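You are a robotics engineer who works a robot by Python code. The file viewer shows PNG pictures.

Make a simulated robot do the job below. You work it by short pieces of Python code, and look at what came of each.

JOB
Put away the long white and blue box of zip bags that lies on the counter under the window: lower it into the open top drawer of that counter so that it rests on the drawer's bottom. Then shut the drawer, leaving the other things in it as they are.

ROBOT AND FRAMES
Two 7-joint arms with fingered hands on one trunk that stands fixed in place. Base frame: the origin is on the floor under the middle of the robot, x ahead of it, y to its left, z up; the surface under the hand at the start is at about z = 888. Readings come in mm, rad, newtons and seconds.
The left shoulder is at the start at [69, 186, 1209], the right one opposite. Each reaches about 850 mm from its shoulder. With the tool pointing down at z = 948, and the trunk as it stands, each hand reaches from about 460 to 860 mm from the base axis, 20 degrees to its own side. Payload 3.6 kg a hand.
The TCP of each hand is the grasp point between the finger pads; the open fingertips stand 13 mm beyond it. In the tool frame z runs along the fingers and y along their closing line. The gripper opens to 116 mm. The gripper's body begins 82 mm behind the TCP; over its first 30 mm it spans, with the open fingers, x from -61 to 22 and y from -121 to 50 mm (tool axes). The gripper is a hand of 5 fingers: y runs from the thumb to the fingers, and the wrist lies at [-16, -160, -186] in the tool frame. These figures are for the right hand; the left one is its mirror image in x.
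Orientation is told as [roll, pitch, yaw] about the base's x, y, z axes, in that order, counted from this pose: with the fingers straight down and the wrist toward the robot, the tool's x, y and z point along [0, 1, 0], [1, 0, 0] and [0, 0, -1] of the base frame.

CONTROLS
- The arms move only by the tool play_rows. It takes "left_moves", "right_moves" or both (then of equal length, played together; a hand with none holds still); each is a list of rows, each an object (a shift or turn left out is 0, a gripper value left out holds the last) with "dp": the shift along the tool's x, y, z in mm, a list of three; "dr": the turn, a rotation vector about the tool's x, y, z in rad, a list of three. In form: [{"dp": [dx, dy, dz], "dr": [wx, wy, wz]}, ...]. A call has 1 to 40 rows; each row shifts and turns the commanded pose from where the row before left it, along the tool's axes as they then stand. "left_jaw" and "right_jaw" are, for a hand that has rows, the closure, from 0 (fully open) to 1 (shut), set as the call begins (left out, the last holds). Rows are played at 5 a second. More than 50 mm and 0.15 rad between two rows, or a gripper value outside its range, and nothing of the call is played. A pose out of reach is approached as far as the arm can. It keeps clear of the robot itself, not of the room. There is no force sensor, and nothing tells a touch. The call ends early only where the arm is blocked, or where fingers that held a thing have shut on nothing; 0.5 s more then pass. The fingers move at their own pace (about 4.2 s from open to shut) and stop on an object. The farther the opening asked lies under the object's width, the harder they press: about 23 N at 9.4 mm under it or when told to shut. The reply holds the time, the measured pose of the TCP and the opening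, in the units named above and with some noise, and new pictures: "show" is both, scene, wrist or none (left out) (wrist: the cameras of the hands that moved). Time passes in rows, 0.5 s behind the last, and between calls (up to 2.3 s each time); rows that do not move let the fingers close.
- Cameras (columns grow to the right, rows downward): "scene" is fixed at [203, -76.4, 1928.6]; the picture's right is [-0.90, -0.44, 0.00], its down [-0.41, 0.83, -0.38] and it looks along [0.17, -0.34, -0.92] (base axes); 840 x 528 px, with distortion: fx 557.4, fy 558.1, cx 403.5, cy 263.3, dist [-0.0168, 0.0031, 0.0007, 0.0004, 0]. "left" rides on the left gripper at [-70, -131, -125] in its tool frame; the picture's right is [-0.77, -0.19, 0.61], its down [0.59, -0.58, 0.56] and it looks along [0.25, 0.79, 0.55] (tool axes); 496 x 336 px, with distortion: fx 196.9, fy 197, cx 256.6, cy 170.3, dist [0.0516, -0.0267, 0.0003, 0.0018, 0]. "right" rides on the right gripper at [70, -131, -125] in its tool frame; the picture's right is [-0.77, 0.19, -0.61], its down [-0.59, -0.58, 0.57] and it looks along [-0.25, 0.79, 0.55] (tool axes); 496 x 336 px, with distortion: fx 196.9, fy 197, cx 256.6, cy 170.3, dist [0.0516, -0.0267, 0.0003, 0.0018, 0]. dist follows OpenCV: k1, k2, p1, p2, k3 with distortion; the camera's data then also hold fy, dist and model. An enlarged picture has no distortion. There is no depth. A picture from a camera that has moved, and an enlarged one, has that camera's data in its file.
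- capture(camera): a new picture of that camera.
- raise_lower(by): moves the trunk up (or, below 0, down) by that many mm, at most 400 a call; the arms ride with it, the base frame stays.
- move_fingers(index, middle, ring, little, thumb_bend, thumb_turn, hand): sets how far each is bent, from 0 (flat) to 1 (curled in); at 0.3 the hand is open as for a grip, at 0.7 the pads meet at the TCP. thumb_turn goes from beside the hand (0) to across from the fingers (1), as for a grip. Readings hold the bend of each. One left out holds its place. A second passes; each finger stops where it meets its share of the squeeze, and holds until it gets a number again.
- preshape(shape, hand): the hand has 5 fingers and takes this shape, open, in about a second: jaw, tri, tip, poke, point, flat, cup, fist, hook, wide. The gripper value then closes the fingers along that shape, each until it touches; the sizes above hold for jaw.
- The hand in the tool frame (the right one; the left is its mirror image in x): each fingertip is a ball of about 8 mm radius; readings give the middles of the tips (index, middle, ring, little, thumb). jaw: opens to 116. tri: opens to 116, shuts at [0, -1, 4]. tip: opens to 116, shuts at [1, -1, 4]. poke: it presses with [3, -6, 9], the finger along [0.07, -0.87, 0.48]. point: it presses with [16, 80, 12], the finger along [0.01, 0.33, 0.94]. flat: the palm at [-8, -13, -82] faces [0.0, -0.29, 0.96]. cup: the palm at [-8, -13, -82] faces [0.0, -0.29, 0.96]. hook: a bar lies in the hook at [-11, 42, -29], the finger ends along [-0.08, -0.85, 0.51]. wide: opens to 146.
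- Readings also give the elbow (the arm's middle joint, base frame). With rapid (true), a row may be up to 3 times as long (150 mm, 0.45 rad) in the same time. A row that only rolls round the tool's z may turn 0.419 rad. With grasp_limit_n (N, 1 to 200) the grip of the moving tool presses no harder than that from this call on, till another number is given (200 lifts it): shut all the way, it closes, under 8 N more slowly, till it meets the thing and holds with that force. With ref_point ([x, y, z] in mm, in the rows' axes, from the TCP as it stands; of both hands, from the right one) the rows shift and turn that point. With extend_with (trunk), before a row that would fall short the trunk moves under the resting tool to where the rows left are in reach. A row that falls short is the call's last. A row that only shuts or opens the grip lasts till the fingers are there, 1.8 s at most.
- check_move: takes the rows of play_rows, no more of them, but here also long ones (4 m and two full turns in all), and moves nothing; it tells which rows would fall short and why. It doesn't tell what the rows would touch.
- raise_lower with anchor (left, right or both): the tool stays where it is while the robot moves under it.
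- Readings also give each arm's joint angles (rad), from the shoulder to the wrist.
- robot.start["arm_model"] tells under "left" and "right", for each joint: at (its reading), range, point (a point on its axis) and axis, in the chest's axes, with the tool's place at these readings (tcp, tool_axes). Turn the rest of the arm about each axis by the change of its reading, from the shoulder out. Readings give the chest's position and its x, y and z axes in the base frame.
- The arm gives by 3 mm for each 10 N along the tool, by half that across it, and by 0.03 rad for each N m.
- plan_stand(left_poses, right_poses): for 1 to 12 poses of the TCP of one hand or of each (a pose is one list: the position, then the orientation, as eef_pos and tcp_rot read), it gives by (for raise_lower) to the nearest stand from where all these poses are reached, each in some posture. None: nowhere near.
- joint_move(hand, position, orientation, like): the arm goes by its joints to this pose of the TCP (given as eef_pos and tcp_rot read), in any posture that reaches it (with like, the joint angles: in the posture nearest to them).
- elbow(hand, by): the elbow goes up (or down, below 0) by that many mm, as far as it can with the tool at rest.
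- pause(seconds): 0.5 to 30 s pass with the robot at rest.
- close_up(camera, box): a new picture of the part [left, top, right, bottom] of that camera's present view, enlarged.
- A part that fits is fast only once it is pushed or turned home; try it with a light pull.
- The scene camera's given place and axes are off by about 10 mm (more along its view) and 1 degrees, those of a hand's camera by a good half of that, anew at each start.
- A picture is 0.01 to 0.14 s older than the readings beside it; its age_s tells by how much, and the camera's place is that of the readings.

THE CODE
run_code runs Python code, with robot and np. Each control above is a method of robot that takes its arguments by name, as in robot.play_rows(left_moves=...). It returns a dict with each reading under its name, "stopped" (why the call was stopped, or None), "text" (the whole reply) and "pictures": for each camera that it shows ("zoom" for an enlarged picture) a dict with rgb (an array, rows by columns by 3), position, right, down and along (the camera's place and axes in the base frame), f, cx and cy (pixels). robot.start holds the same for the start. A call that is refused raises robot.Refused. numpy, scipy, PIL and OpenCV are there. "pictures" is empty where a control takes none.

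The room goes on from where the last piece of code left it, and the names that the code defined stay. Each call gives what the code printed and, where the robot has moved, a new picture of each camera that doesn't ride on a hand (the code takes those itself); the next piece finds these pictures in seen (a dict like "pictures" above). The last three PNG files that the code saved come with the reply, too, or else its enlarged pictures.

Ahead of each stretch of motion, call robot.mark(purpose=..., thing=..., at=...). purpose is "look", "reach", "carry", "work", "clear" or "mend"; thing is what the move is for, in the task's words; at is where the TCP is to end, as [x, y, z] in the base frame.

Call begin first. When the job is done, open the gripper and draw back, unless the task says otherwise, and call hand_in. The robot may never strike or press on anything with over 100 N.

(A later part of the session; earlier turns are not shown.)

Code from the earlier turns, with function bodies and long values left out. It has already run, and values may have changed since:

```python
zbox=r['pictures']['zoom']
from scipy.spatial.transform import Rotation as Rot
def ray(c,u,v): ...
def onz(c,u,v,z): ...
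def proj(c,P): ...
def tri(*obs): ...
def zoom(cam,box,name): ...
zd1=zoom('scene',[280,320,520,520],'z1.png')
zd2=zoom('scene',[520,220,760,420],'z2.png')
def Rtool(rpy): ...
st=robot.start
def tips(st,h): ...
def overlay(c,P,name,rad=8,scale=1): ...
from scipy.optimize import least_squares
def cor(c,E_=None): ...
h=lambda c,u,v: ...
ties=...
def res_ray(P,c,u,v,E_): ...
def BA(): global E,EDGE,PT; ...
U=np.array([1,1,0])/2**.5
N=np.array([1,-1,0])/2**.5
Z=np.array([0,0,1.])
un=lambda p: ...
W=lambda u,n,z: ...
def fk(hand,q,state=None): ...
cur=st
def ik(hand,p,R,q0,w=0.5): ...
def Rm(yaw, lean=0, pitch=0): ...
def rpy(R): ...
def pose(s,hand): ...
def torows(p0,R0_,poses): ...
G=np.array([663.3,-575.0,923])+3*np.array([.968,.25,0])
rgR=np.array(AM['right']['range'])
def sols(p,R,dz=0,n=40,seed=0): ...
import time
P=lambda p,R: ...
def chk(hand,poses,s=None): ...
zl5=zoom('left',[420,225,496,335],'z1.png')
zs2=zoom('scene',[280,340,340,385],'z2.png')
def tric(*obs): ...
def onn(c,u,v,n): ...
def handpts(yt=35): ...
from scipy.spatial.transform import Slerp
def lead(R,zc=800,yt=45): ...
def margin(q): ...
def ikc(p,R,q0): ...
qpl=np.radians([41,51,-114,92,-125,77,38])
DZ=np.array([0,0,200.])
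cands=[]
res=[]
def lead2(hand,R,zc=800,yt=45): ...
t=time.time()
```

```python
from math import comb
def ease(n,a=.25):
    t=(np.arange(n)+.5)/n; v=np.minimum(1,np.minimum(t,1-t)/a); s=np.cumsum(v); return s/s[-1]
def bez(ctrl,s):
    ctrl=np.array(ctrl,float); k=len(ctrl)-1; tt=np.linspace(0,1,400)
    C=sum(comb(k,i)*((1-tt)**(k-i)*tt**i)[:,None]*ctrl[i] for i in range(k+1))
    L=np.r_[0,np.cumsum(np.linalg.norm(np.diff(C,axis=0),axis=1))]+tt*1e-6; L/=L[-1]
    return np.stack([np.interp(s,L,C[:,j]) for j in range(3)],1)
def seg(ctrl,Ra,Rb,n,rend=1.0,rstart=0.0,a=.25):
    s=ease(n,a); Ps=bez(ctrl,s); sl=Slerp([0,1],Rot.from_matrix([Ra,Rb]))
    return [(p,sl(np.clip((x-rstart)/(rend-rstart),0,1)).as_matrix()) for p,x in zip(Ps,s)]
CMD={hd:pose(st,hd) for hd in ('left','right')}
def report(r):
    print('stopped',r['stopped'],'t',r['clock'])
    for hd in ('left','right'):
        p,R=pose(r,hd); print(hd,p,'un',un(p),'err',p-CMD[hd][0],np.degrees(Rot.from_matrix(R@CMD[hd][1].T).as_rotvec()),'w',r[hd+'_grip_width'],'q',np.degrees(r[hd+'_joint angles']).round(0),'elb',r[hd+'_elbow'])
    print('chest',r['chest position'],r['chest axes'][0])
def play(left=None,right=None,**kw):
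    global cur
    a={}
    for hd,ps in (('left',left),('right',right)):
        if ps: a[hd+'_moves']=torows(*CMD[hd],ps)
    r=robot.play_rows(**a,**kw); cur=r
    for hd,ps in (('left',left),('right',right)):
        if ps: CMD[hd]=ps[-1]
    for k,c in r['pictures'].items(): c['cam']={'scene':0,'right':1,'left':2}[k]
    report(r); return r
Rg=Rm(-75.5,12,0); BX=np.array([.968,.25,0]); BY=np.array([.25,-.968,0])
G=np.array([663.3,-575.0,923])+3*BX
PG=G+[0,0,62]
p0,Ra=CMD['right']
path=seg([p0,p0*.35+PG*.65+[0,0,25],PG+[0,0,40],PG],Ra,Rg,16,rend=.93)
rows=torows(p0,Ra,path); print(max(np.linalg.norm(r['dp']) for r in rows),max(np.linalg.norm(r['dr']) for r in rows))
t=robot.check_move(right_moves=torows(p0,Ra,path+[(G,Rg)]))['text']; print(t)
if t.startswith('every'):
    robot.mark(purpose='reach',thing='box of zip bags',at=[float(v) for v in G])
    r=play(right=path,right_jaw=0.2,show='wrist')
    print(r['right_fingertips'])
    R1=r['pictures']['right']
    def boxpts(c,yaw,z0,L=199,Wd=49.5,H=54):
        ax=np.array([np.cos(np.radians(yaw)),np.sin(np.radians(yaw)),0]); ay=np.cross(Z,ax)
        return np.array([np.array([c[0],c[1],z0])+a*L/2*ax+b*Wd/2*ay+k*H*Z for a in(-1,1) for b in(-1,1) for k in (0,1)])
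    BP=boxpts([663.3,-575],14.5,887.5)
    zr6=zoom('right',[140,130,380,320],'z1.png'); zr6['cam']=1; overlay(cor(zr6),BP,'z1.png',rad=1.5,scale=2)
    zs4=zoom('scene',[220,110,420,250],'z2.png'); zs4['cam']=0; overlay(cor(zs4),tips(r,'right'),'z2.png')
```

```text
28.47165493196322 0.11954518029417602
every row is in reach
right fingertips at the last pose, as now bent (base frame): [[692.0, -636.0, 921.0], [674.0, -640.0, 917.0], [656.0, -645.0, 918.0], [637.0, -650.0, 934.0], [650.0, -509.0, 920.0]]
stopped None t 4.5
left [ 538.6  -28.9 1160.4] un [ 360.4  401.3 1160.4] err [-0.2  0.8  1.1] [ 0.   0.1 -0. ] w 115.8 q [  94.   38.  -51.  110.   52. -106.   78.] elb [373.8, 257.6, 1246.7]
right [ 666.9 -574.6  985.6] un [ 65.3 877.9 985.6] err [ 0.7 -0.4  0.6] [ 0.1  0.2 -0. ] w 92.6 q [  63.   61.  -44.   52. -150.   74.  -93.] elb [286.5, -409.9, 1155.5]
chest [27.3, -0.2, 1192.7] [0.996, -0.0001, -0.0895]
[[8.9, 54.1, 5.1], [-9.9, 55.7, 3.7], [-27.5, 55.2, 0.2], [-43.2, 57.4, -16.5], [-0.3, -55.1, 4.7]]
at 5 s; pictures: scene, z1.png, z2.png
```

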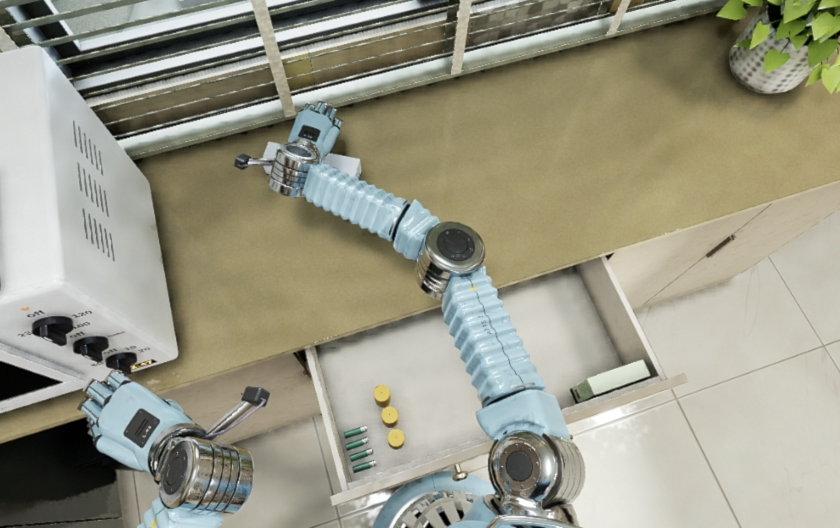

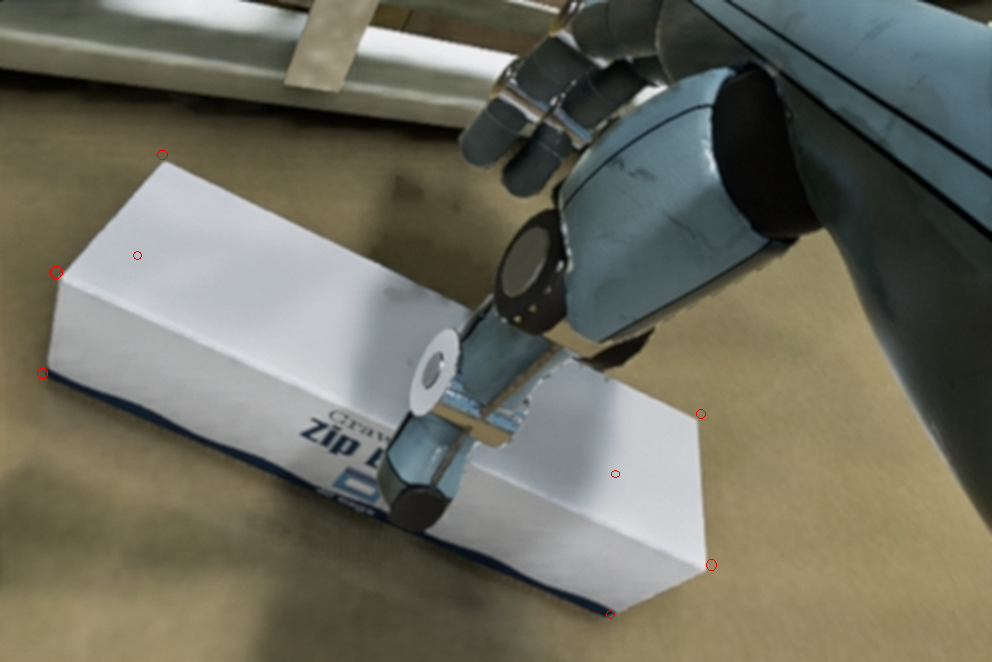

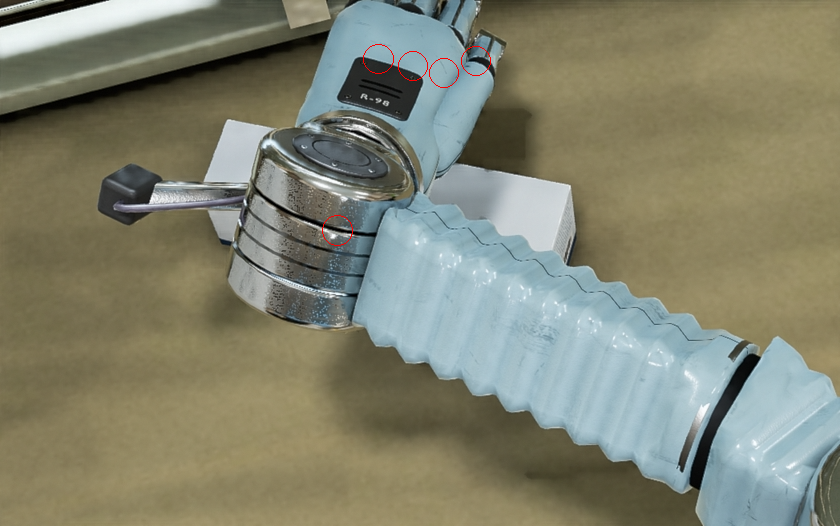

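```python
ties.update({'bt1':[(zbox,132,128),h(zr6,165,161)],'bt2':[(zbox,500,198),h(zr6,698,418)],'bt3':[(zbox,477,279),h(zr6,706,568)],'bt4':[(zbox,103,206),h(zr6,61,278)]})
ties['boxc'].append(h(zr6,47,377))
s=BA()
for k in ('bt1','bt2','bt3','bt4','boxc','wick'): print(k,PT[k])
B4=np.array([PT[k] for k in ('bt1','bt2','bt3','bt4')]); print(B4.mean(0), np.linalg.norm(B4-np.roll(B4,1,0),axis=1))
zd4=zoom('scene',[530,245,710,425],'z1.png'); zd4['cam']=0
```

```text
cost 20.110407271310248 211
[[ 3.4 -7.4  2. ]
 [ 0.9  0.8  5.7]
 [ 0.3  0.9 -1.4]] [[ 2.3 -0.3 -8.8]
 [-4.9  3.2  0.9]
 [-2.1  2.6  4.8]]
44.88193423500391 [510.1 887.5]
bt1 [ 764.9 -573.9  940. ]
bt2 [ 572.8 -623.7  939.7]
bt3 [ 560.5 -576.3  938.7]
bt4 [ 751.  -525.   943.2]
boxc [ 751.7 -525.2  887.6]
wick [ 323.9 -239.   786.8]
[ 662.3 -574.7  940.4] [ 51.  198.4  49.  197.3]
at 5 s; pictures: z1.png
```

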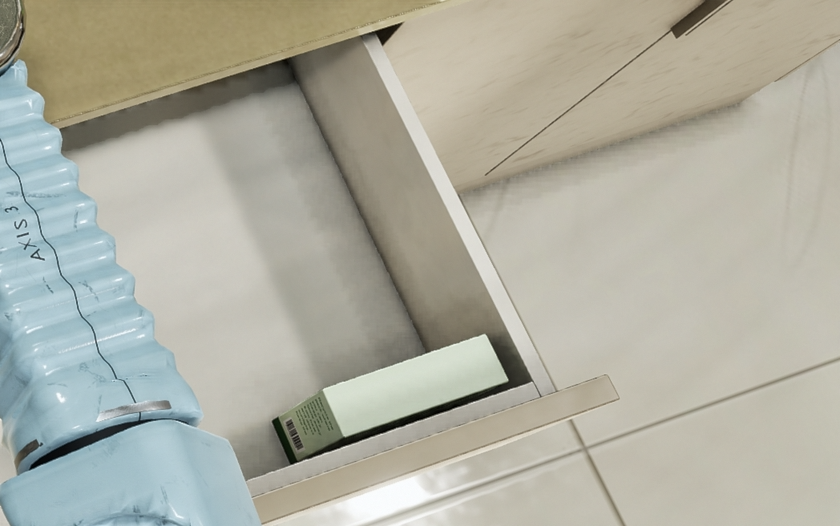

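```python
c4=cor(zd4)
print('right wall top',un(onz(c4,361,37,828)),un(onz(c4,532,381,828)))
for z in (690,700,710): print(z,un(onz(c4,290,62,z)),un(onz(c4,425,351,z)),'carton',un(onz(c4,272,420,z)))
G=np.array([662.3,-574.7,921])+3*BX
path=seg([CMD['right'][0],G],Rg,Rg,5,a=.3)
r=play(right=path)
r=play(right=[(G,Rg)]*2,right_jaw=1.0,grasp_limit_n=16,show='wrist')
print(r['right_fingertips'],r['right_bend'])
zr7=zoom('right',[100,110,400,330],'z1.png'); zr7['cam']=1; overlay(cor(zr7),boxpts([662.3,-574.7],14.7,887.5,198,49.5,53),'z1.png',rad=1.5,scale=2)
```

```text
right wall top [-472.6  519.1  828. ] [-471.2  251.9  828. ]
690 [-476.4  556.4  690. ] [-473.3  304.3  690. ] carton [-338.8  292.8  690. ]
700 [-471.9  553.5  700. ] [-468.8  303.4  700. ] carton [-335.4  292.   700. ]
710 [-467.3  550.7  710. ] [-464.3  302.6  710. ] carton [-332.   291.3  710. ]
stopped None t 5.9
left [ 538.6  -28.8 1160.5] un [ 360.5  401.2 1160.5] err [-0.2  0.9  1.2] [0. 0. 0.] w 115.8 q [  94.   38.  -51.  110.   52. -106.   78.] elb [370.6, 257.0, 1247.2]
right [ 665.7 -573.6  922.1] un [ 65.1 876.3 922.1] err [0.5 0.4 1.1] [ 0.1  0.2 -0. ] w 92.6 q [  61.   59.  -51.   48. -149.   67.  -87.] elb [288.6, -402.7, 1133.6]
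chest [28.2, -0.3, 1192.9] [0.9959, 0.0, -0.09]
stopped None t 8.4
left [ 538.5  -28.8 1160.4] un [ 360.4  401.1 1160.4] err [-0.3  0.9  1.1] [ 0.   0.1 -0. ] w 115.8 q [  94.   38.  -51.  110.   52. -106.   78.] elb [370.6, 257.0, 1247.2]
right [ 665.5 -573.6  922.2] un [ 65.  876.2 922.2] err [0.3 0.4 1.2] [-0.   0.   0.1] w 55.1 q [  61.   59.  -51.   49. -149.   67.  -87.] elb [286.6, -401.4, 1135.5]
chest [28.1, -0.2, 1192.9] [0.9959, 0.0, -0.0899]
[[7.7, 28.9, 5.6], [-10.1, 28.5, 3.5], [-27.0, 28.8, -0.1], [-44.2, 29.2, -16.6], [1.1, -39.7, 6.0]] [0.55, 0.55, 0.56, 0.58, 0.47, 0.99]
at 8 s; pictures: scene, z1.png
```

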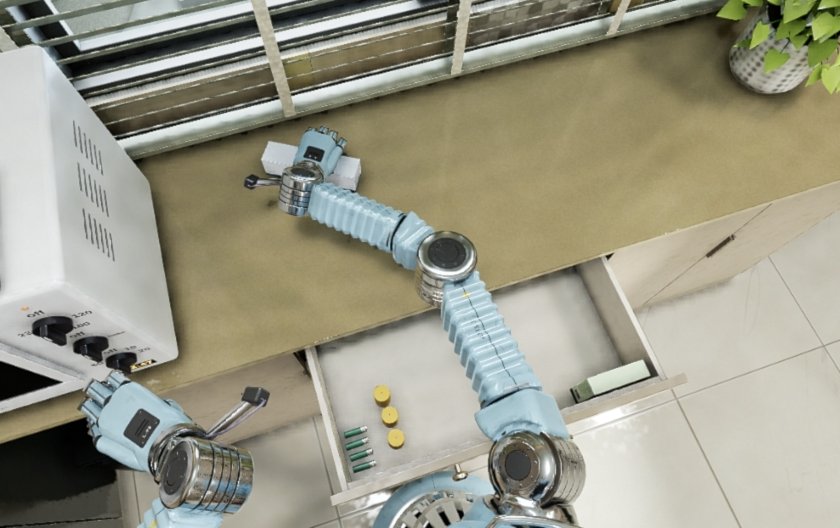

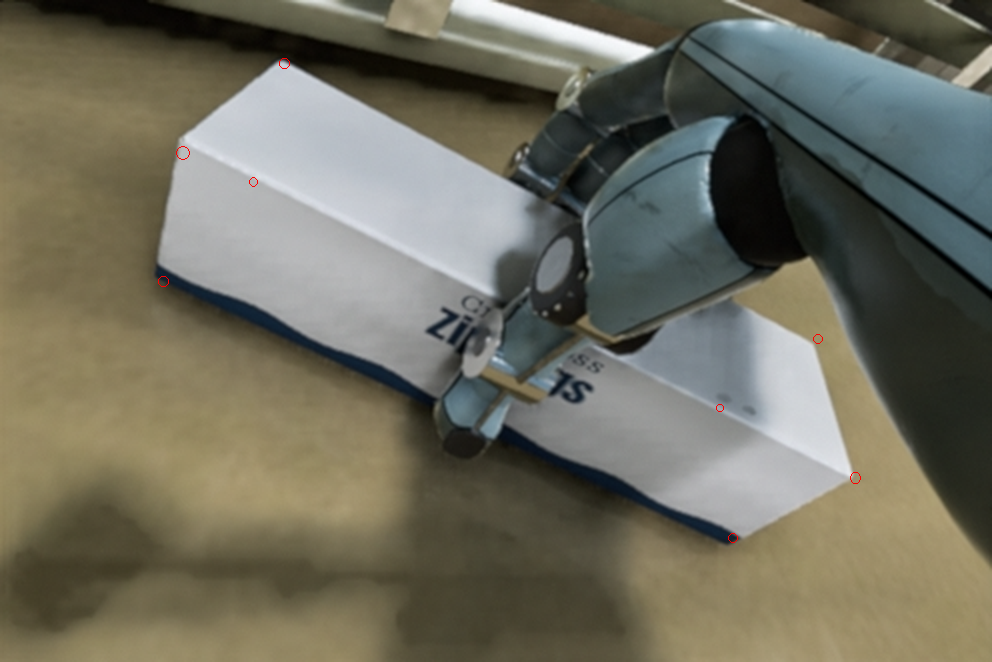

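```python
PL=W(-140,385,733)
robot.mark(purpose='carry',thing='box of zip bags',at=[float(v) for v in PL])
r=robot.raise_lower(by=150); cur=r; print(r['text'])
for hd in CMD: CMD[hd]=(CMD[hd][0]+[0,0,150],CMD[hd][1])
report(r)
zr8=zoom('right',[100,110,400,330],'z1.png'); zr8['cam']=1; overlay(cor(zr8),boxpts([662.3,-574.7],14.7,887.5+150,198,49.5,53),'z1.png',rad=1.5,scale=2)
```

```text
clock: 10.7
left_eef_pos: [539.2, -28.9, 1308.9]
left_tcp_rot: [-0.001, 0.001, 0.0]
left_grip_width: 115.8
left_shape: jaw
left_bend: [0.3, 0.3, 0.3, 0.3, 0.3, 0.98]
left_fingertips: [[-8.4, 65.7, 4.3], [9.9, 66.1, 4.8], [27.9, 66.3, 0.7], [43.7, 66.0, -19.7], [-0.8, -67.4, 4.0]]
left_joint angles: [1.414, 0.463, -0.663, 1.831, 0.661, -1.974, 1.126]
left_elbow: [358.2, 225.6, 1338.4]
right_eef_pos: [666.1, -574.2, 1071.1]
right_tcp_rot: [0.215, 0.004, -1.315]
right_grip_width: 54.8
right_shape: jaw
right_bend: [0.55, 0.55, 0.56, 0.58, 0.47, 1.0]
right_fingertips: [[7.7, 28.9, 5.6], [-10.1, 28.5, 3.5], [-27.0, 28.8, -0.1], [-44.2, 29.2, -16.6], [0.6, -39.7, 6.0]]
right_joint angles: [1.187, 0.946, -1.281, 0.623, -2.342, 1.018, -1.492]
right_elbow: [294.1, -374.5, 1310.3]
trunk travel left (down, up): [-534.0, 228.0]
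chest position: [6.9, -1.6, 1341.6]
chest axes: [[0.9998, 0.0, -0.0205], [0.0, 1.0, 0.0006], [0.0205, -0.0006, 0.9998]]
stopped None t 10.7
left [ 539.2  -28.9 1308.9] un [ 360.8  401.7 1308.9] err [ 0.4  0.8 -0.4] [ 0.   0.1 -0. ] w 115.8 q [  81.   27.  -38.  105.   38. -113.   65.] elb [358.2, 225.6, 1338.4]
right [ 666.1 -574.2 1071.1] un [  65.   877.  1071.1] err [ 0.9 -0.2  0.1] [ 0.3 -0.3  0.2] w 54.8 q [  68.   54.  -73.   36. -134.   58.  -85.] elb [294.1, -374.5, 1310.3]
chest [6.9, -1.6, 1341.6] [0.9998, 0.0, -0.0205]
at 11 s; pictures: scene, z1.png
```

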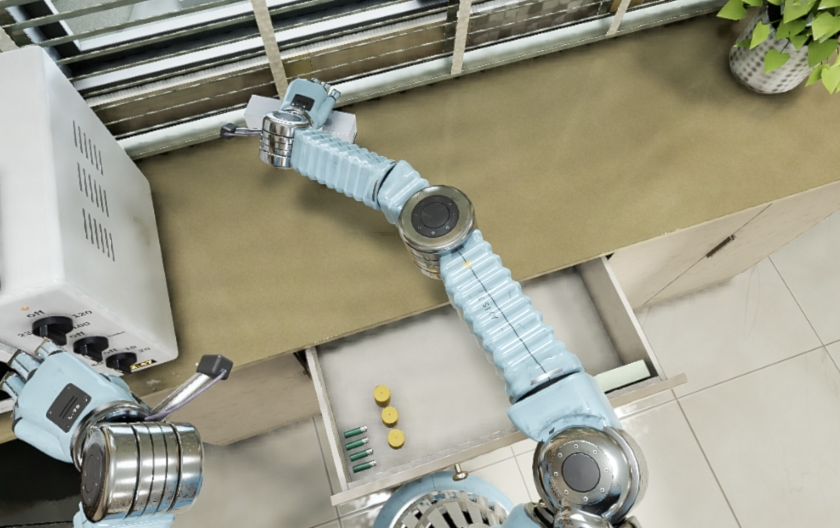

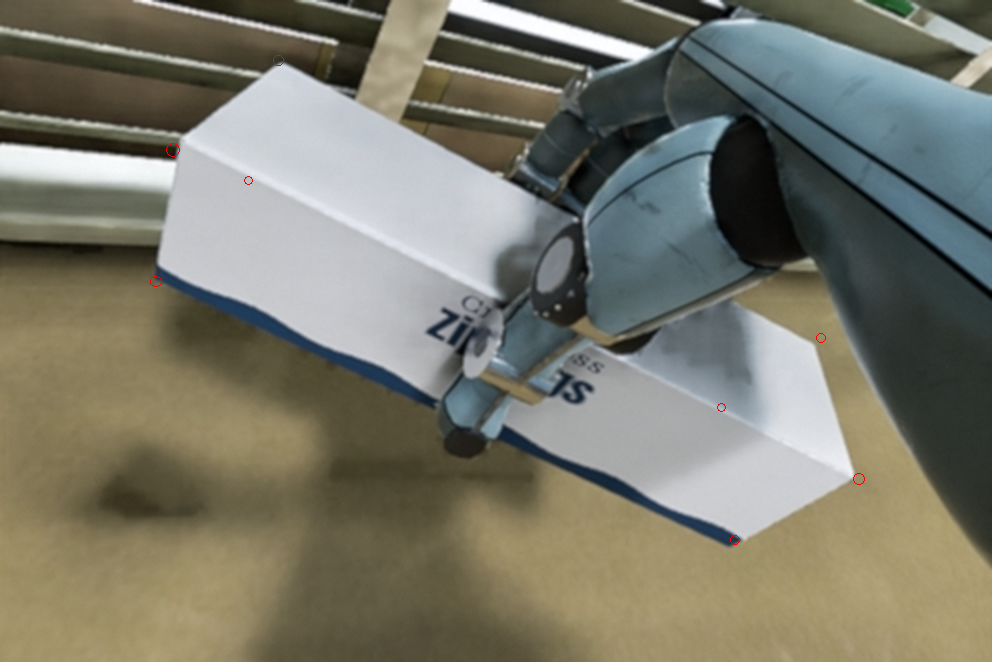

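```python
def fitbox(c,obs,p0,yaw0,dims=(198,49.5,53)):
    cc=cor(c)
    def f(x):
        R=Rot.from_euler('xyz',x[3:],degrees=True).as_matrix(); r=[]
        for sgn,uv in obs:
            r+=list(proj(cc,x[:3]+R@(np.array(sgn)*dims/2))[0]-h(c,*uv)[1:])
        return r
    s=least_squares(f,np.r_[p0,0,0,yaw0]); return s.x,np.abs(s.fun).max()
obs=[((1,-1,1),(282,62)),((1,1,1),(180,138)),((1,1,-1),(156,277)),((-1,1,-1),(731,546)),((-1,1,1),(853,479)),((-1,-1,1),(814,346))]
x,e=fitbox(zr8,obs,[662,-575,1065],14.5); print(x,e)
pt,Rt=pose(cur,'right')
Rb=Rot.from_euler('xyz',x[3:],degrees=True).as_matrix()
BIH=(Rt.T@(x[:3]-pt),Rt.T@Rb); print(BIH[0])
SG=np.array([[a,b,c] for a in(-1,1) for b in(-1,1) for c in(-1,1)])*np.array([198,49.5,53])/2
def held(p,R): return p+(BIH[0]+SG@BIH[1].T)@R.T
Rp=Rm(-135,12,0)
print(np.array([un(q) for q in held(PL,Rp)]))
p0,Ra=CMD['right']
for u in (-120,-150,-180):
    HV=W(u,384,935)
    path=seg([p0,W(-30,620,1050),W(u,384,1060),HV+[0,0,50],HV],Ra,Rp,22,rend=.85)
    print(u,chk('right',path+[(W(u,384,733),Rp),(W(u,384,930),Rp)]))
for p,R in path: 
    H_=np.array([un(q) for q in held(p,R)]); print(un(p),H_[:,1].max().round(),H_[:,2].min().round())
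```

```text
[ 663.1 -575.3 1062.1    2.8   -0.2   13.4] 1.3598239757683643
[-5.   0.3  8.1]
[[-161.7  282.3  696.7]
 [-164.2  282.3  749.6]
 [-112.3  283.3  698.9]
 [-114.7  283.4  751.9]
 [-165.9  480.2  696.3]
 [-168.3  480.3  749.2]
 [-116.5  481.3  698.5]
 [-118.9  481.3  751.4]]
-120 every row is in reach
-150 every row is in reach
-180 every row is in reach
[  63.4  873.1 1070.7] 946.0 1034.0
[  59.9  863.8 1070. ] 938.0 1033.0
[  53.9  848.3 1068.8] 925.0 1032.0
[  45.4  826.7 1067.3] 906.0 1031.0
[  34.1  799.  1065.5] 882.0 1029.0
[  19.7  765.4 1063.4] 852.0 1027.0
[   4.8  732.  1061.4] 822.0 1025.0
[ -10.6  698.8 1059.4] 792.0 1023.0
[ -26.3  665.9 1057.2] 761.0 1020.0
[ -42.4  633.1 1054.8] 730.0 1018.0
[ -58.9  600.5 1052. ] 699.0 1015.0
[ -75.7  568.2 1048.6] 667.0 1012.0
[ -92.8  536.1 1044.3] 635.0 1008.0
[-110.2  504.3 1038.8] 603.0 1002.0
[-127.6  473.  1031.4] 571.0 995.0
[-145.1  442.6 1021. ] 539.0 984.0
[-161.7  414.1 1005.4] 510.0 969.0
[-173.2  395.   985.5] 491.0 949.0
[-178.5  386.4  964.7] 483.0 928.0
[-179.8  384.2  948.3] 481.0 912.0
[-180.   384.   938.3] 480.0 902.0
[-180.  384.  935.] 480.0 898.0
at 11 s; pictures: scene
```

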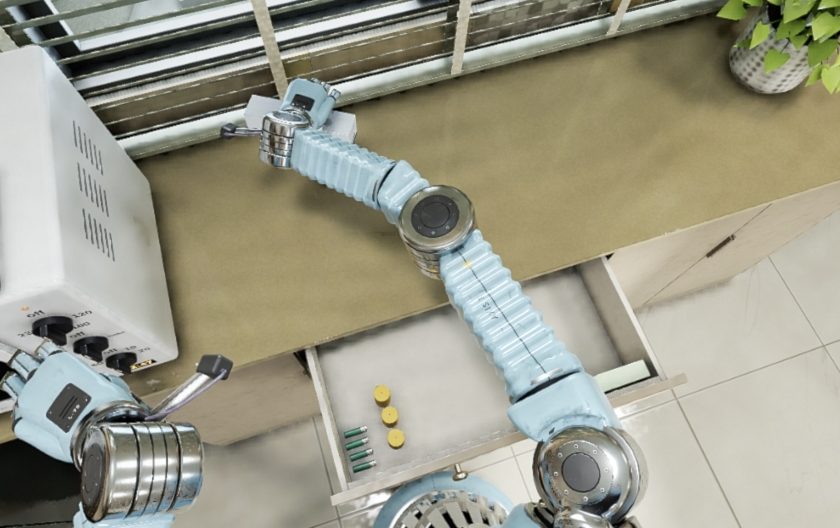

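```python
Rp=Rot.from_euler('z',-45,degrees=True).as_matrix()@BIH[1].T
u=-140; HV=W(u,384,935)
path=seg([p0,W(-30,620,1050),W(u,384,1060),HV+[0,0,50],HV],Ra,Rp,22,rend=.85)
t=chk('right',path+[(W(u,384,733),Rp),(W(u,384,930),Rp)]); print(t)
if t.startswith('every'):
    r=play(right=path,show='wrist'); R2=r['pictures']['right']
    DR=[W(uu,nn,zz) for uu,nn,zz in [(-472,252,828),(-472,510,828),(-472,400,828),(-472,400,698),(-472,500,698),(-504,223,860),(-504,240,860),(-335,292,698),(-200,510,888),(-300,510,888),(-100,510,888),(-200,252,828),(-200,241,860),(-100,252,828),(-100,241,860)]]
    overlay(cor(R2),list(held(*pose(r,'right')))+DR,'z1.png',rad=2.5,scale=2)
    zd5=zoom('scene',[330,260,650,480],'z2.png'); zd5['cam']=0; overlay(cor(zd5),held(*pose(r,'right')),'z2.png',rad=2)
```

```text
every row is in reach
stopped None t 15.4
left [ 538.2  -29.  1309.3] un [ 360.1  401.1 1309.3] err [-0.6  0.7  0. ] [ 0.   0.1 -0. ] w 115.8 q [  81.   27.  -38.  105.   38. -113.   65.] elb [356.9, 224.0, 1338.4]
right [ 173.8 -370.3  935.5] un [-138.9  384.7  935.5] err [1.3 0.2 0.5] [-0.1 -0.1  0.1] w 53.0 q [  61.   65. -112.  127. -109.   98.   44.] elb [236.2, -429.0, 1296.4]
chest [6.5, -1.2, 1341.7] [0.9998, 0.0, -0.0202]
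at 15 s; pictures: scene, z1.png, z2.png
```

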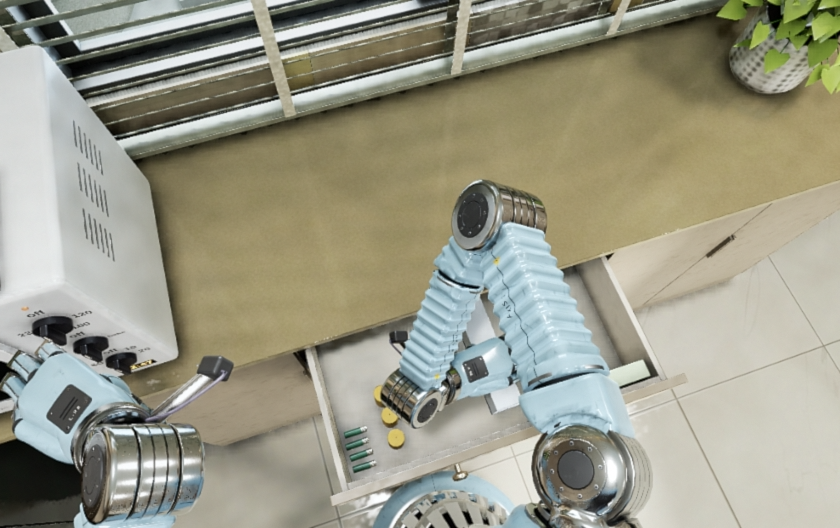

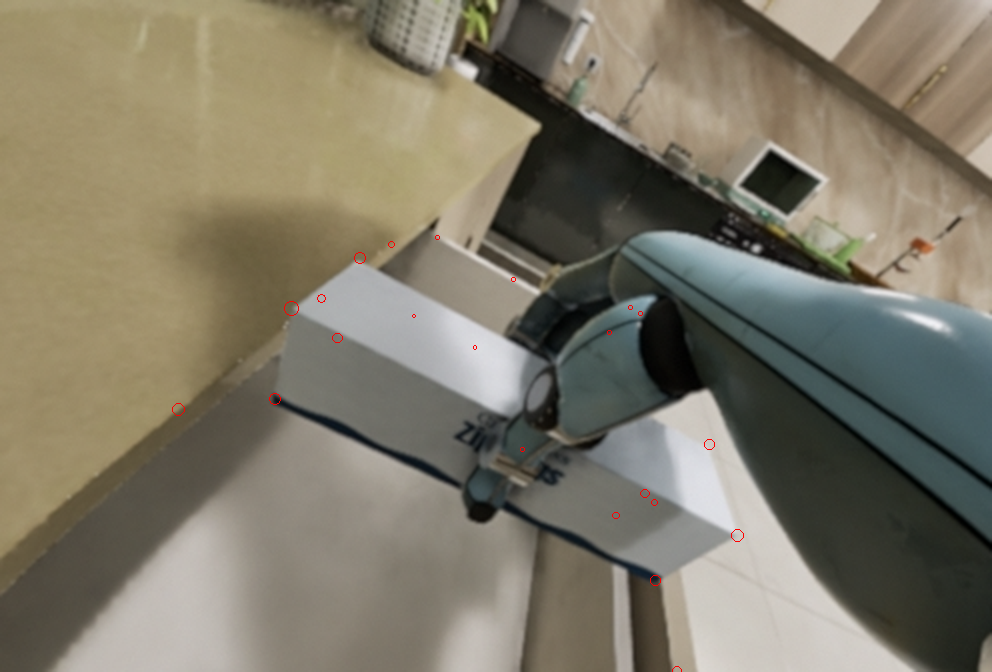

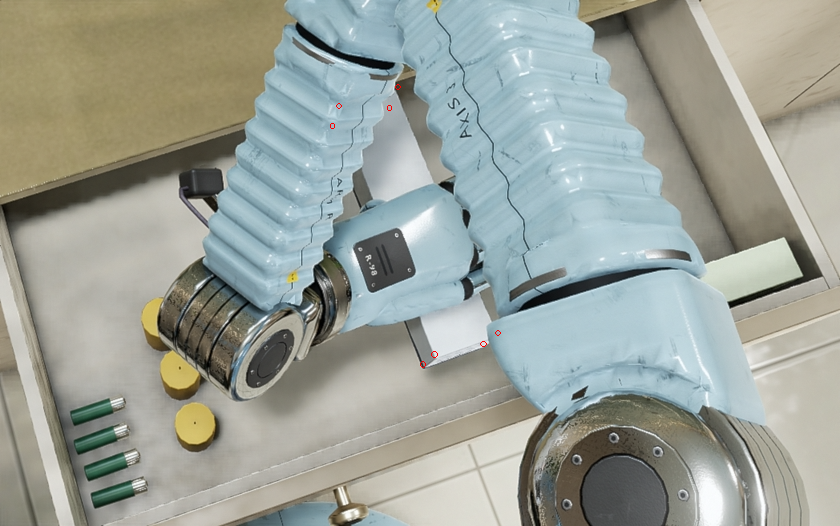

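```python
zr9=zoom('right',[230,250,360,336],'z1.png'); zr9['cam']=1; overlay(cor(zr9),held(*pose(cur,'right')),'z1.png',rad=1,scale=2)
print(onn(*h(R2,537,535),252),onn(*h(R2,522,668),252))
```

```text
[-248.1  252.   685.4] [-131.4  252.   691.5]
at 15 s; pictures: z1.png
```

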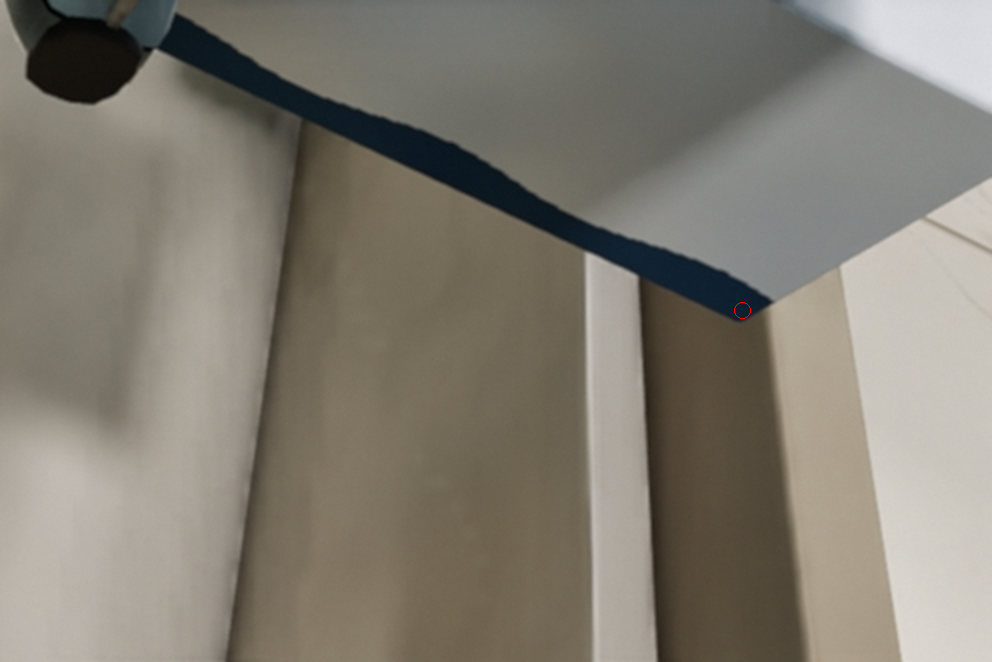

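```python
c9=cor(zr9)
print('floor',onn(*h(zr9,302,122),252),onn(*h(zr9,228,660),252))
print('inner top',un(onz(c9,*h(zr9,585,255)[1:],828)),un(onz(c9,*h(zr9,593,660)[1:],828)))
print('panel top',un(onz(c9,*h(zr9,840,268)[1:],860)),un(onz(c9,*h(zr9,903,660)[1:],860)))
PL=W(-140,384,731)
print(held(PL,Rp)[:,2].min())
zsq=[925,905,879,852,825,799,777,760,748,740,735,731]
path=[(W(-140,384,z),Rp) for z in zsq]
r=play(right=path,show='wrist'); R3=r['pictures']['right']
print(r['right_fingertips'])
zr10=zoom('right',[100,110,400,330],'z1.png'); zr10['cam']=1; overlay(cor(zr10),list(held(*pose(r,'right')))+DR,'z1.png',rad=1.5,scale=2)
zd6=zoom('scene',[400,290,600,440],'z2.png'); zd6['cam']=0; overlay(cor(zd6),held(*pose(r,'right')),'z2.png',rad=2)
```

```text
floor [-253.1  252.   688.4] [-128.   252.   689.2]
inner top [-160.5  256.   828. ] [-100.1  256.1  828. ]
panel top [-157.8  226.7  860. ] [-103.   226.4  860. ]
695.5818282445695
stopped None t 18.1
left [ 538.2  -28.9 1309.3] un [ 360.1  401.  1309.3] err [-0.6  0.8  0. ] [ 0.   0.1 -0. ] w 115.8 q [  81.   27.  -38.  105.   38. -113.   65.] elb [354.9, 228.9, 1335.3]
right [ 174.2 -368.8  732.2] un [-137.6  384.   732.2] err [1.7 1.7 1.2] [ 0.  -0.   0.1] w 53.0 q [  42.   40. -114.   82. -116.   82.   33.] elb [225.9, -354.1, 1154.3]
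chest [6.3, -0.7, 1342.0] [0.9998, 0.0, -0.0199]
[[7.7, 28.9, 5.6], [-10.1, 29.0, 5.7], [-28.2, 29.2, 0.7], [-44.1, 28.7, -16.1], [-0.3, -39.8, 4.6]]
at 18 s; pictures: scene, z1.png, z2.png
```

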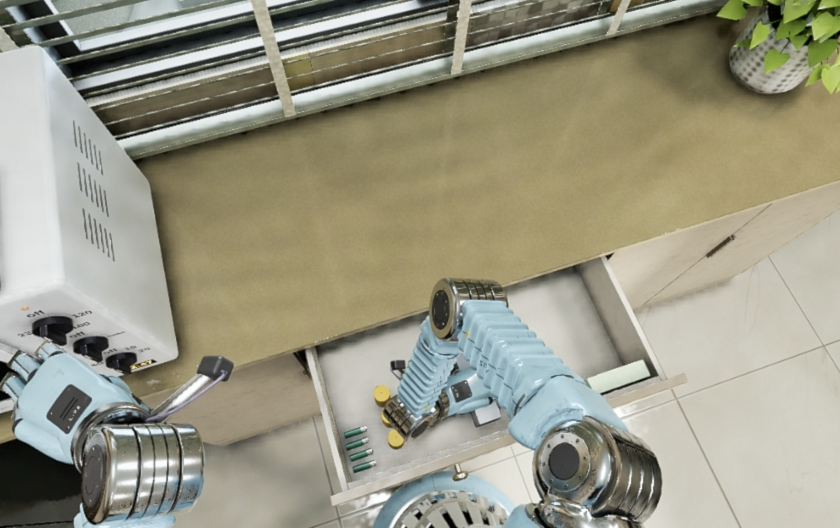

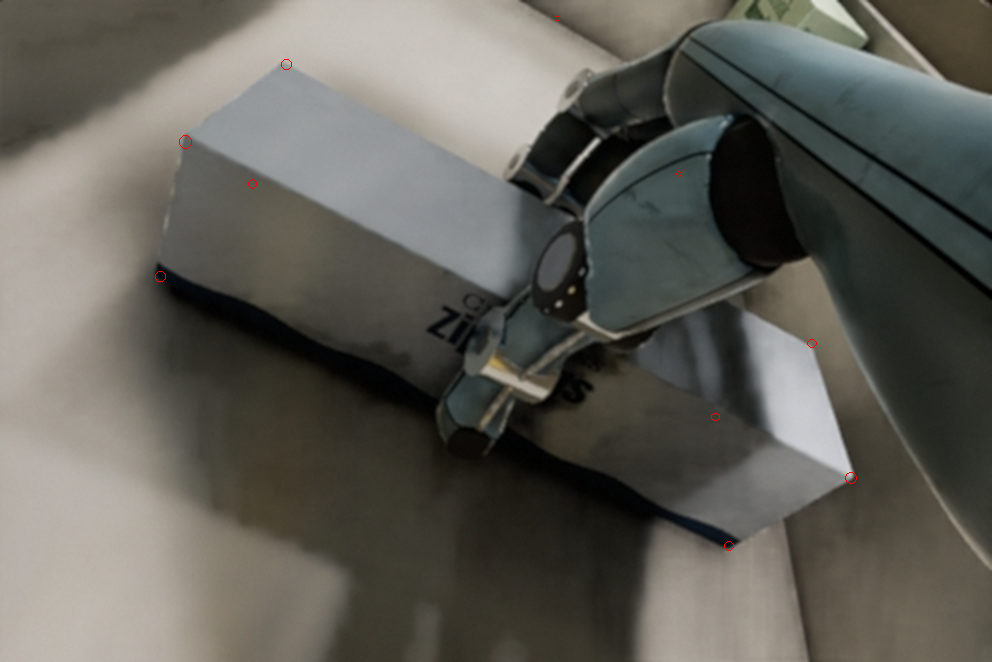

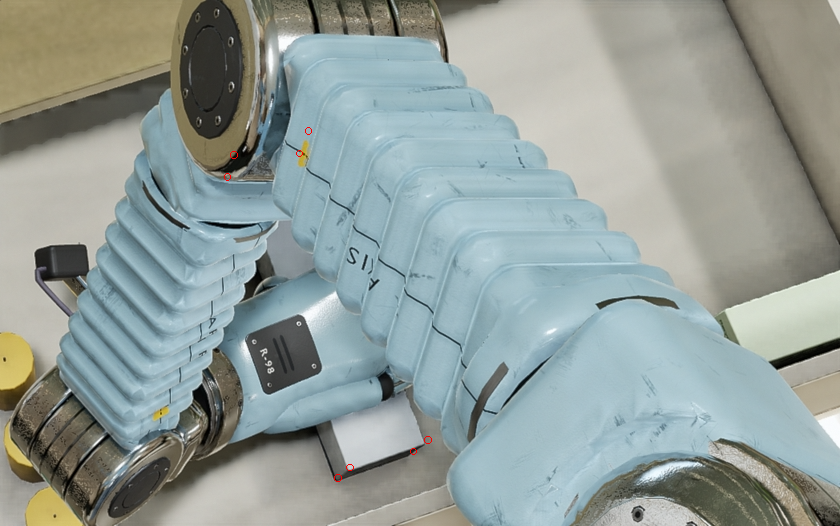

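```python
for n in (250,253,256,259):
    print(n,onn(*h(zr9,302,122),n),onn(*h(zr9,228,660),n),'|',onn(*h(zr10,784,522),n),onn(*h(zr10,809,660),n))
print(held(*pose(cur,'right'))[:,2])
```

```text
250 [-256.1  250.   683.9] [-129.5  250.   684.7] | [-136.8  250.   691.1] [-93.7 250.  691.1]
253 [-251.6  253.   690.6] [-127.3  253.   691.4] | [-134.5  253.   694. ] [-92.1 253.  694.1]
256 [-247.2  256.   697.2] [-125.1  256.   698. ] | [-132.1  256.   697. ] [-90.5 256.  697. ]
259 [-242.8  259.   703.8] [-122.9  259.   704.6] | [-129.8  259.   699.9] [-89. 259. 700.]
[696.7 749.7 696.8 749.8 696.8 749.8 696.8 749.8]
at 18 s; pictures: none, as the robot has not moved
```

```python
pl0,Rl0=CMD['left']
def handpts(yt=66):
    f=[[9,66,5,8],[-10,66,4,8],[-28,67,0,8],[-44,66,-20,8],[0,-67,4,8]]
    k=[[13,61,-45,10],[-10,73,-45,10],[-32,69,-50,10],[-52,60,-62,9],[11,67,-18,9],[-10,76,-19,9],[-30,73,-22,9]]
    b=[[12,36,-88,14],[-10,38,-88,14],[-48,30,-95,14],[0,-80,-45,12],[12,-70,-90,20],[-16,-60,-120,35],[-16,-120,-150,36],[-16,-160,-186,50],[75,-140,-135,24]]
    return np.array(f,float),np.array(k,float),np.array(b,float)
for yaw in (-45,-55,-65):
    for lean in (-10,-20,-30):
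      for pit in (-5,5,12):
        R=Rm(yaw,lean,pit); i,nf,c,body,dsl,w=lead2('left',R,yt=66)
        u=140; wr=W(u,205,800)+w
        ch=[(W(u+120,215,930)-c,R),(W(u+20,203,830)-c,R),(W(u,205,800)-c,R),(W(u,528,800)-c,R)]
        print(yaw,lean,pit,'lead',i,round(body),round(dsl),wr.round(0),chk('left',ch).replace('left hand would fall short:','')[:100])
```

```text
-45 -10 -5 lead 10 39 28 [ 83. 159. 943.]  row 4 (row 4: the arm would meet the robot's body; short by 87.0 mm and 0.0 rad; another posture of
-45 -10 5 lead 6 27 23 [105. 140. 957.] every row is in reach
-45 -10 12 lead 6 21 16 [124. 129. 982.] every row is in reach
-45 -20 -5 lead 10 39 28 [100. 176. 935.] every row is in reach
-45 -20 5 lead 6 27 22 [124. 159. 949.] every row is in reach
-45 -20 12 lead 6 21 16 [146. 151. 973.] every row is in reach
-45 -30 -5 lead 10 39 28 [116. 192. 923.] every row is in reach
-45 -30 5 lead 6 27 22 [142. 177. 936.] every row is in reach
-45 -30 12 lead 6 21 16 [166. 171. 958.] every row is in reach
-55 -10 -5 lead 11 37 26 [105. 169. 943.] every row is in reach
-55 -10 5 lead 7 26 23 [122. 145. 956.] every row is in reach
-55 -10 12 lead 7 20 16 [137. 130. 981.] every row is in reach
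-55 -20 -5 lead 11 35 24 [126. 183. 939.] every row is in reach
-55 -20 5 lead 7 24 21 [144. 160. 952.] every row is in reach
-55 -20 12 lead 7 19 15 [163. 148. 975.] every row is in reach
-55 -30 -5 lead 11 33 22 [145. 196. 931.] every row is in reach
-55 -30 5 lead 7 23 19 [165. 175. 943.] every row is in reach
-55 -30 12 lead 7 17 13 [187. 165. 964.] every row is in reach
-65 -10 -5 lead 11 31 20 [143. 188. 943.] every row is in reach
-65 -10 5 lead 7 21 19 [156. 162. 956.] every row is in reach
-65 -10 12 lead 8 15 21 [152. 129. 971.] every row is in reach
-65 -20 -5 lead 11 27 18 [166. 199. 939.] every row is in reach
-65 -20 5 lead 7 18 21 [180. 173. 952.] every row is in reach
-65 -20 12 lead 8 13 20 [179. 142. 969.] every row is in reach
-65 -30 -5 lead 7 24 27 [175. 197. 908.]  row 4 (row 4: the arm is stretched; short by 11.0 mm and 0.0 rad; the last pose is in reach with th
-65 -30 5 lead 7 16 19 [203. 184. 943.]  row 4 (row 4: the arm is stretched; short by 8.0 mm and 0.0 rad; the last pose is in reach with the
-65 -30 12 lead 8 11 15 [205. 154. 963.]  row 4 (row 4: the arm is stretched; short by 8.0 mm and 0.0 rad; the last pose is in reach with the
at 18 s; pictures: scene
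```

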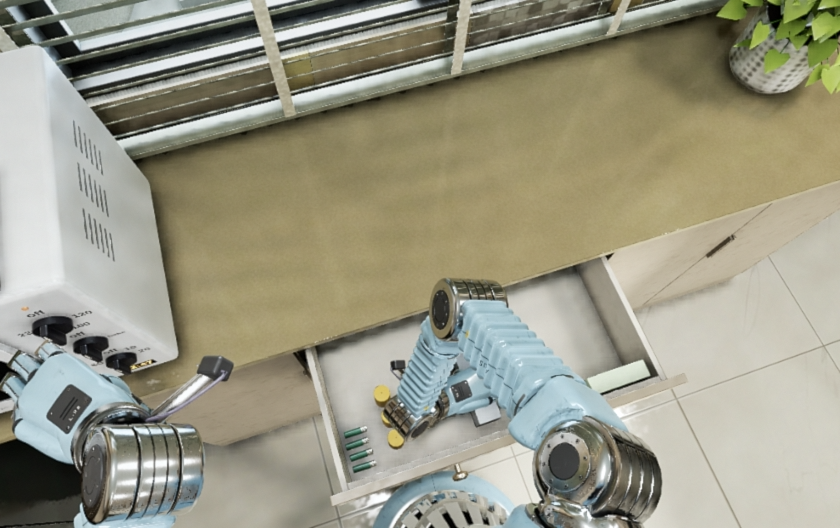

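```python
PL2=W(-140,384,729.5)
robot.mark(purpose='clear',thing='box of zip bags',at=[float(v) for v in W(-170,540,1000)])
r=play(right=[(PL2,Rp)]*5,right_jaw=0.15,show='wrist')
print(r['right_fingertips'])
zr11=zoom('right',[100,110,400,330],'z1.png'); zr11['cam']=1; BOXD=held(*pose(r,'right')); overlay(cor(zr11),list(BOXD),'z1.png',rad=1.5,scale=2)
Rl=Rm(-50,-18,0); i,nf,cl,body,dsl,w=lead2('left',Rl); print(i,un(cl),body,dsl)
UC=135
LP=lambda n,u=UC,z=800: W(u,n,z)-cl
nrow=24
lpath=seg([pl0,W(350,300,1100),LP(195,230,900),LP(198,UC+10,820),LP(203)],Rl0,Rl,nrow,rstart=.12,rend=.9)
pr,Rr=CMD['right']; RPK=W(-170,540,1000)
rpath=seg([pr,pr+[0,0,200],pr+[0,0,230],pr+[0,0,260],W(-150,440,1000),RPK],Rr,Rm(-115,12,0),16,rstart=.55); rpath+= [rpath[-1]]*(nrow-16)
push=[(LP(528),Rl)]
print(robot.check_move(left_moves=torows(*CMD['left'],lpath+push),right_moves=torows(*CMD['right'],rpath+[rpath[-1]]))['text'])
def boxdist(P_,lo,hi): return np.linalg.norm(np.maximum(np.maximum(np.array(lo)-P_,P_-np.array(hi)),0),axis=1)
OB={'front':((-506,223,672),(205,254,861)),'lwall':((170,241,680),(184,530,829)),'slab':((-1400,510,868),(1000,1030,888)),'cab':((-1400,521,0),(560,1030,868)),'oven':((395,515,888),(950,960,1320))}
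def clear(hand,p,R):
    A=np.vstack(handpts()).copy()
    if hand=='left':A[:,0]*=-1
    Pw=p+A[:,:3]@R.T; Pu=np.stack([Pw@U,Pw@N,Pw[:,2]],1)
    return {k:round(float((boxdist(Pu,*v)-A[:,3]).min())) for k,v in OB.items()}
for (p,R),(p2,R2_) in zip(lpath,rpath): print(un(p).round(),list(clear('left',p,R).values()),un(p2).round(),list(clear('right',p2,R2_).values()))
```

```text
stopped None t 19.3
left [ 538.2  -28.9 1309.3] un [ 360.1  401.  1309.3] err [-0.6  0.8  0. ] [ 0.   0.1 -0. ] w 115.8 q [  81.   27.  -38.  105.   38. -113.   65.] elb [354.9, 228.9, 1335.3]
right [ 172.5 -370.2  729.2] un [-139.8  383.7  729.2] err [-0.   0.3 -0.3] [-0.1 -0.2  0. ] w 98.1 q [  42.   40. -114.   82. -116.   82.   33.] elb [227.2, -350.9, 1153.4]
chest [6.3, -0.7, 1342.0] [0.9998, 0.0, -0.0199]
[[7.8, 57.1, 3.3], [-10.3, 56.8, 5.2], [-27.8, 56.8, -0.9], [-45.1, 59.8, -16.2], [-0.6, -59.0, 5.7]]
10 [ 8.7 86.1 15. ] 30.997048736504894 20.080051775021268
every row is in reach
left fingertips at the last pose, as now bent (base frame): [[435.0, -280.0, 784.0], [449.0, -268.0, 778.0], [463.0, -256.0, 778.0], [480.0, -242.0, 792.0], [356.0, -172.0, 782.0]]
right fingertips at the last pose, as now bent (base frame): [[245.0, -557.0, 998.0], [230.0, -550.0, 993.0], [213.0, -542.0, 995.0], [194.0, -537.0, 1007.0], [288.0, -449.0, 995.0]]
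[ 360.  401. 1307.] [457, 483, 409, 431, 50] [-140.  384.  734.] [34, 112, 60, 71, 364]
[ 359.  397. 1298.] [448, 475, 402, 423, 54] [-140.  384.  746.] [41, 118, 60, 73, 364]
[ 358.  390. 1285.] [434, 461, 390, 411, 61] [-140.  384.  766.] [50, 130, 62, 79, 364]
[ 356.  380. 1266.] [414, 443, 373, 395, 71] [-140.  384.  795.] [52, 148, 73, 93, 364]
[ 353.  367. 1243.] [388, 419, 353, 375, 84] [-140.  384.  827.] [61, 172, 92, 114, 364]
[ 347.  350. 1214.] [358, 392, 330, 352, 99] [-140.  384.  860.] [76, 198, 107, 118, 364]
[ 340.  332. 1184.] [326, 362, 306, 329, 117] [-140.  385.  893.] [88, 225, 106, 119, 364]
[ 331.  313. 1154.] [295, 332, 286, 309, 136] [-141.  387.  925.] [109, 252, 110, 128, 363]
[ 322.  294. 1124.] [265, 302, 269, 292, 154] [-142.  394.  957.] [137, 265, 116, 137, 365]
[ 311.  275. 1095.] [236, 274, 256, 279, 172] [-146.  414.  981.] [171, 281, 114, 136, 368]
[ 299.  257. 1066.] [208, 247, 248, 270, 192] [-151.  444.  993.] [203, 292, 105, 127, 371]
[ 287.  238. 1037.] [182, 223, 244, 265, 212] [-157.  476.  997.] [234, 301, 100, 121, 376]
[ 273.  220. 1009.] [158, 193, 244, 264, 233] [-163.  504.  999.] [260, 307, 98, 118, 381]
[259. 202. 981.] [122, 159, 249, 267, 255] [-167.  524. 1000.] [276, 312, 98, 118, 386]
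[243. 185. 953.] [88, 126, 256, 273, 275] [-169.  536. 1000.] [285, 314, 98, 118, 390]
[226. 168. 925.] [55, 92, 263, 279, 296] [-170.  540. 1000.] [288, 315, 98, 118, 391]
[209. 153. 897.] [25, 63, 274, 287, 316] [-170.  540. 1000.] [288, 315, 98, 118, 391]
[190. 139. 869.] [10, 43, 286, 298, 335] [-170.  540. 1000.] [288, 315, 98, 118, 391]
[172. 127. 844.] [10, 38, 297, 308, 351] [-170.  540. 1000.] [288, 315, 98, 118, 391]
[156. 120. 823.] [17, 36, 305, 315, 365] [-170.  540. 1000.] [288, 315, 98, 118, 391]
[143. 117. 807.] [20, 40, 309, 318, 376] [-170.  540. 1000.] [288, 315, 98, 118, 391]
[133. 116. 795.] [21, 41, 311, 319, 382] [-170.  540. 1000.] [288, 315, 98, 118, 391]
[128. 116. 788.] [21, 42, 311, 319, 386] [-170.  540. 1000.] [288, 315, 98, 118, 391]
[126. 117. 785.] [20, 41, 311, 318, 386] [-170.  540. 1000.] [288, 315, 98, 118, 391]
at 19 s; pictures: scene, z1.png
```

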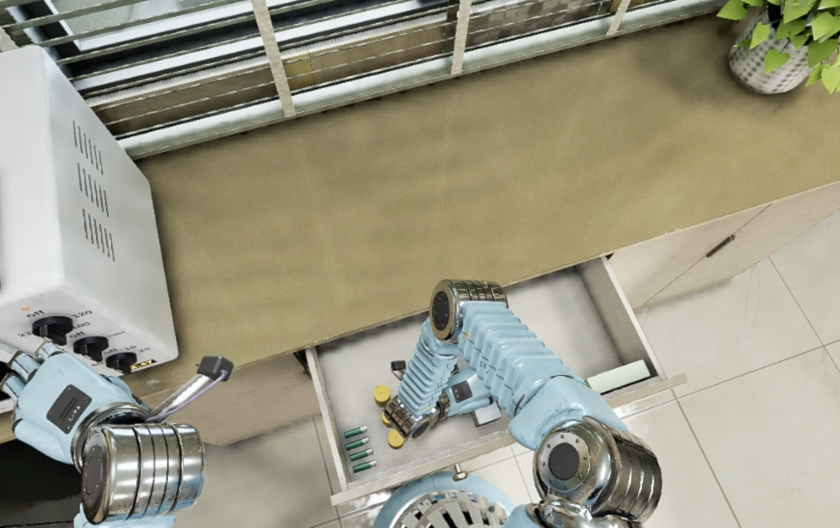

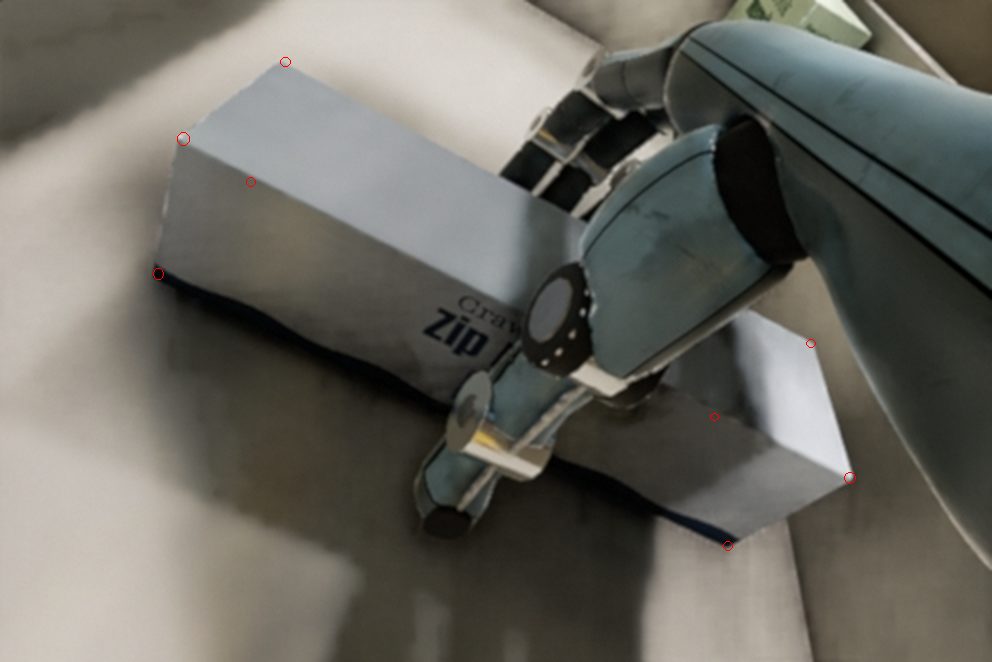

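```python
lpath=seg([pl0,W(350,290,1090),LP(175,250,930),LP(188,UC+20,850),LP(205)],Rl0,Rl,nrow,rstart=.12,rend=.9)
print([clear('left',p,R)['front'] for p,R in lpath])
t=robot.check_move(left_moves=torows(*CMD['left'],lpath+push),right_moves=torows(*CMD['right'],rpath+[rpath[-1]]))['text']; print(t)
if t.startswith('every') and min(clear('left',p,R)['front'] for p,R in lpath)>=17:
    robot.mark(purpose='reach',thing='front of the top drawer',at=[float(v) for v in LP(205)])
    r=play(left=lpath,right=rpath,right_jaw=0.0,show='wrist')
    L1=r['pictures']['left']; overlay(cor(L1),[W(204,223,860),W(204,241,860),W(204,223,674),W(100,223,860),W(100,223,674),W(-37,194,780)],'z1.png',rad=2,scale=2)
    zd7=zoom('scene',[280,270,690,528],'z2.png'); zd7['cam']=0
```

```text
[457, 448, 434, 414, 388, 358, 327, 297, 268, 239, 213, 190, 160, 127, 93, 60, 36, 28, 23, 25, 24, 21, 19, 18]
every row is in reach
left fingertips at the last pose, as now bent (base frame): [[435.0, -279.0, 784.0], [449.0, -268.0, 778.0], [463.0, -256.0, 777.0], [480.0, -242.0, 791.0], [357.0, -172.0, 782.0]]
right fingertips at the last pose, as now bent (base frame): [[245.0, -557.0, 998.0], [230.0, -550.0, 993.0], [213.0, -542.0, 995.0], [194.0, -537.0, 1007.0], [288.0, -449.0, 995.0]]
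stopped None t 24.7
left [171.    7.  784.9] un [125.9 116.  784.9] err [-2.4  1.8 -0.1] [0.  0.1 0. ] w 115.8 q [-10.  42. -56. 109.  35. -18.  -3.] elb [-16.8, 384.5, 1096.7]
right [ 261.7 -502.   999.2] un [-169.9  540.   999.2] err [ 0.1  0.  -0.8] [ 0.3 -0.3 -0.1] w 107.2 q [  72.   91. -116.  126. -127.   92.    3.] elb [150.3, -481.9, 1395.9]
chest [7.5, -1.4, 1341.5] [0.9998, 0.0, -0.02]
at 25 s; pictures: scene, z1.png, z2.png
```

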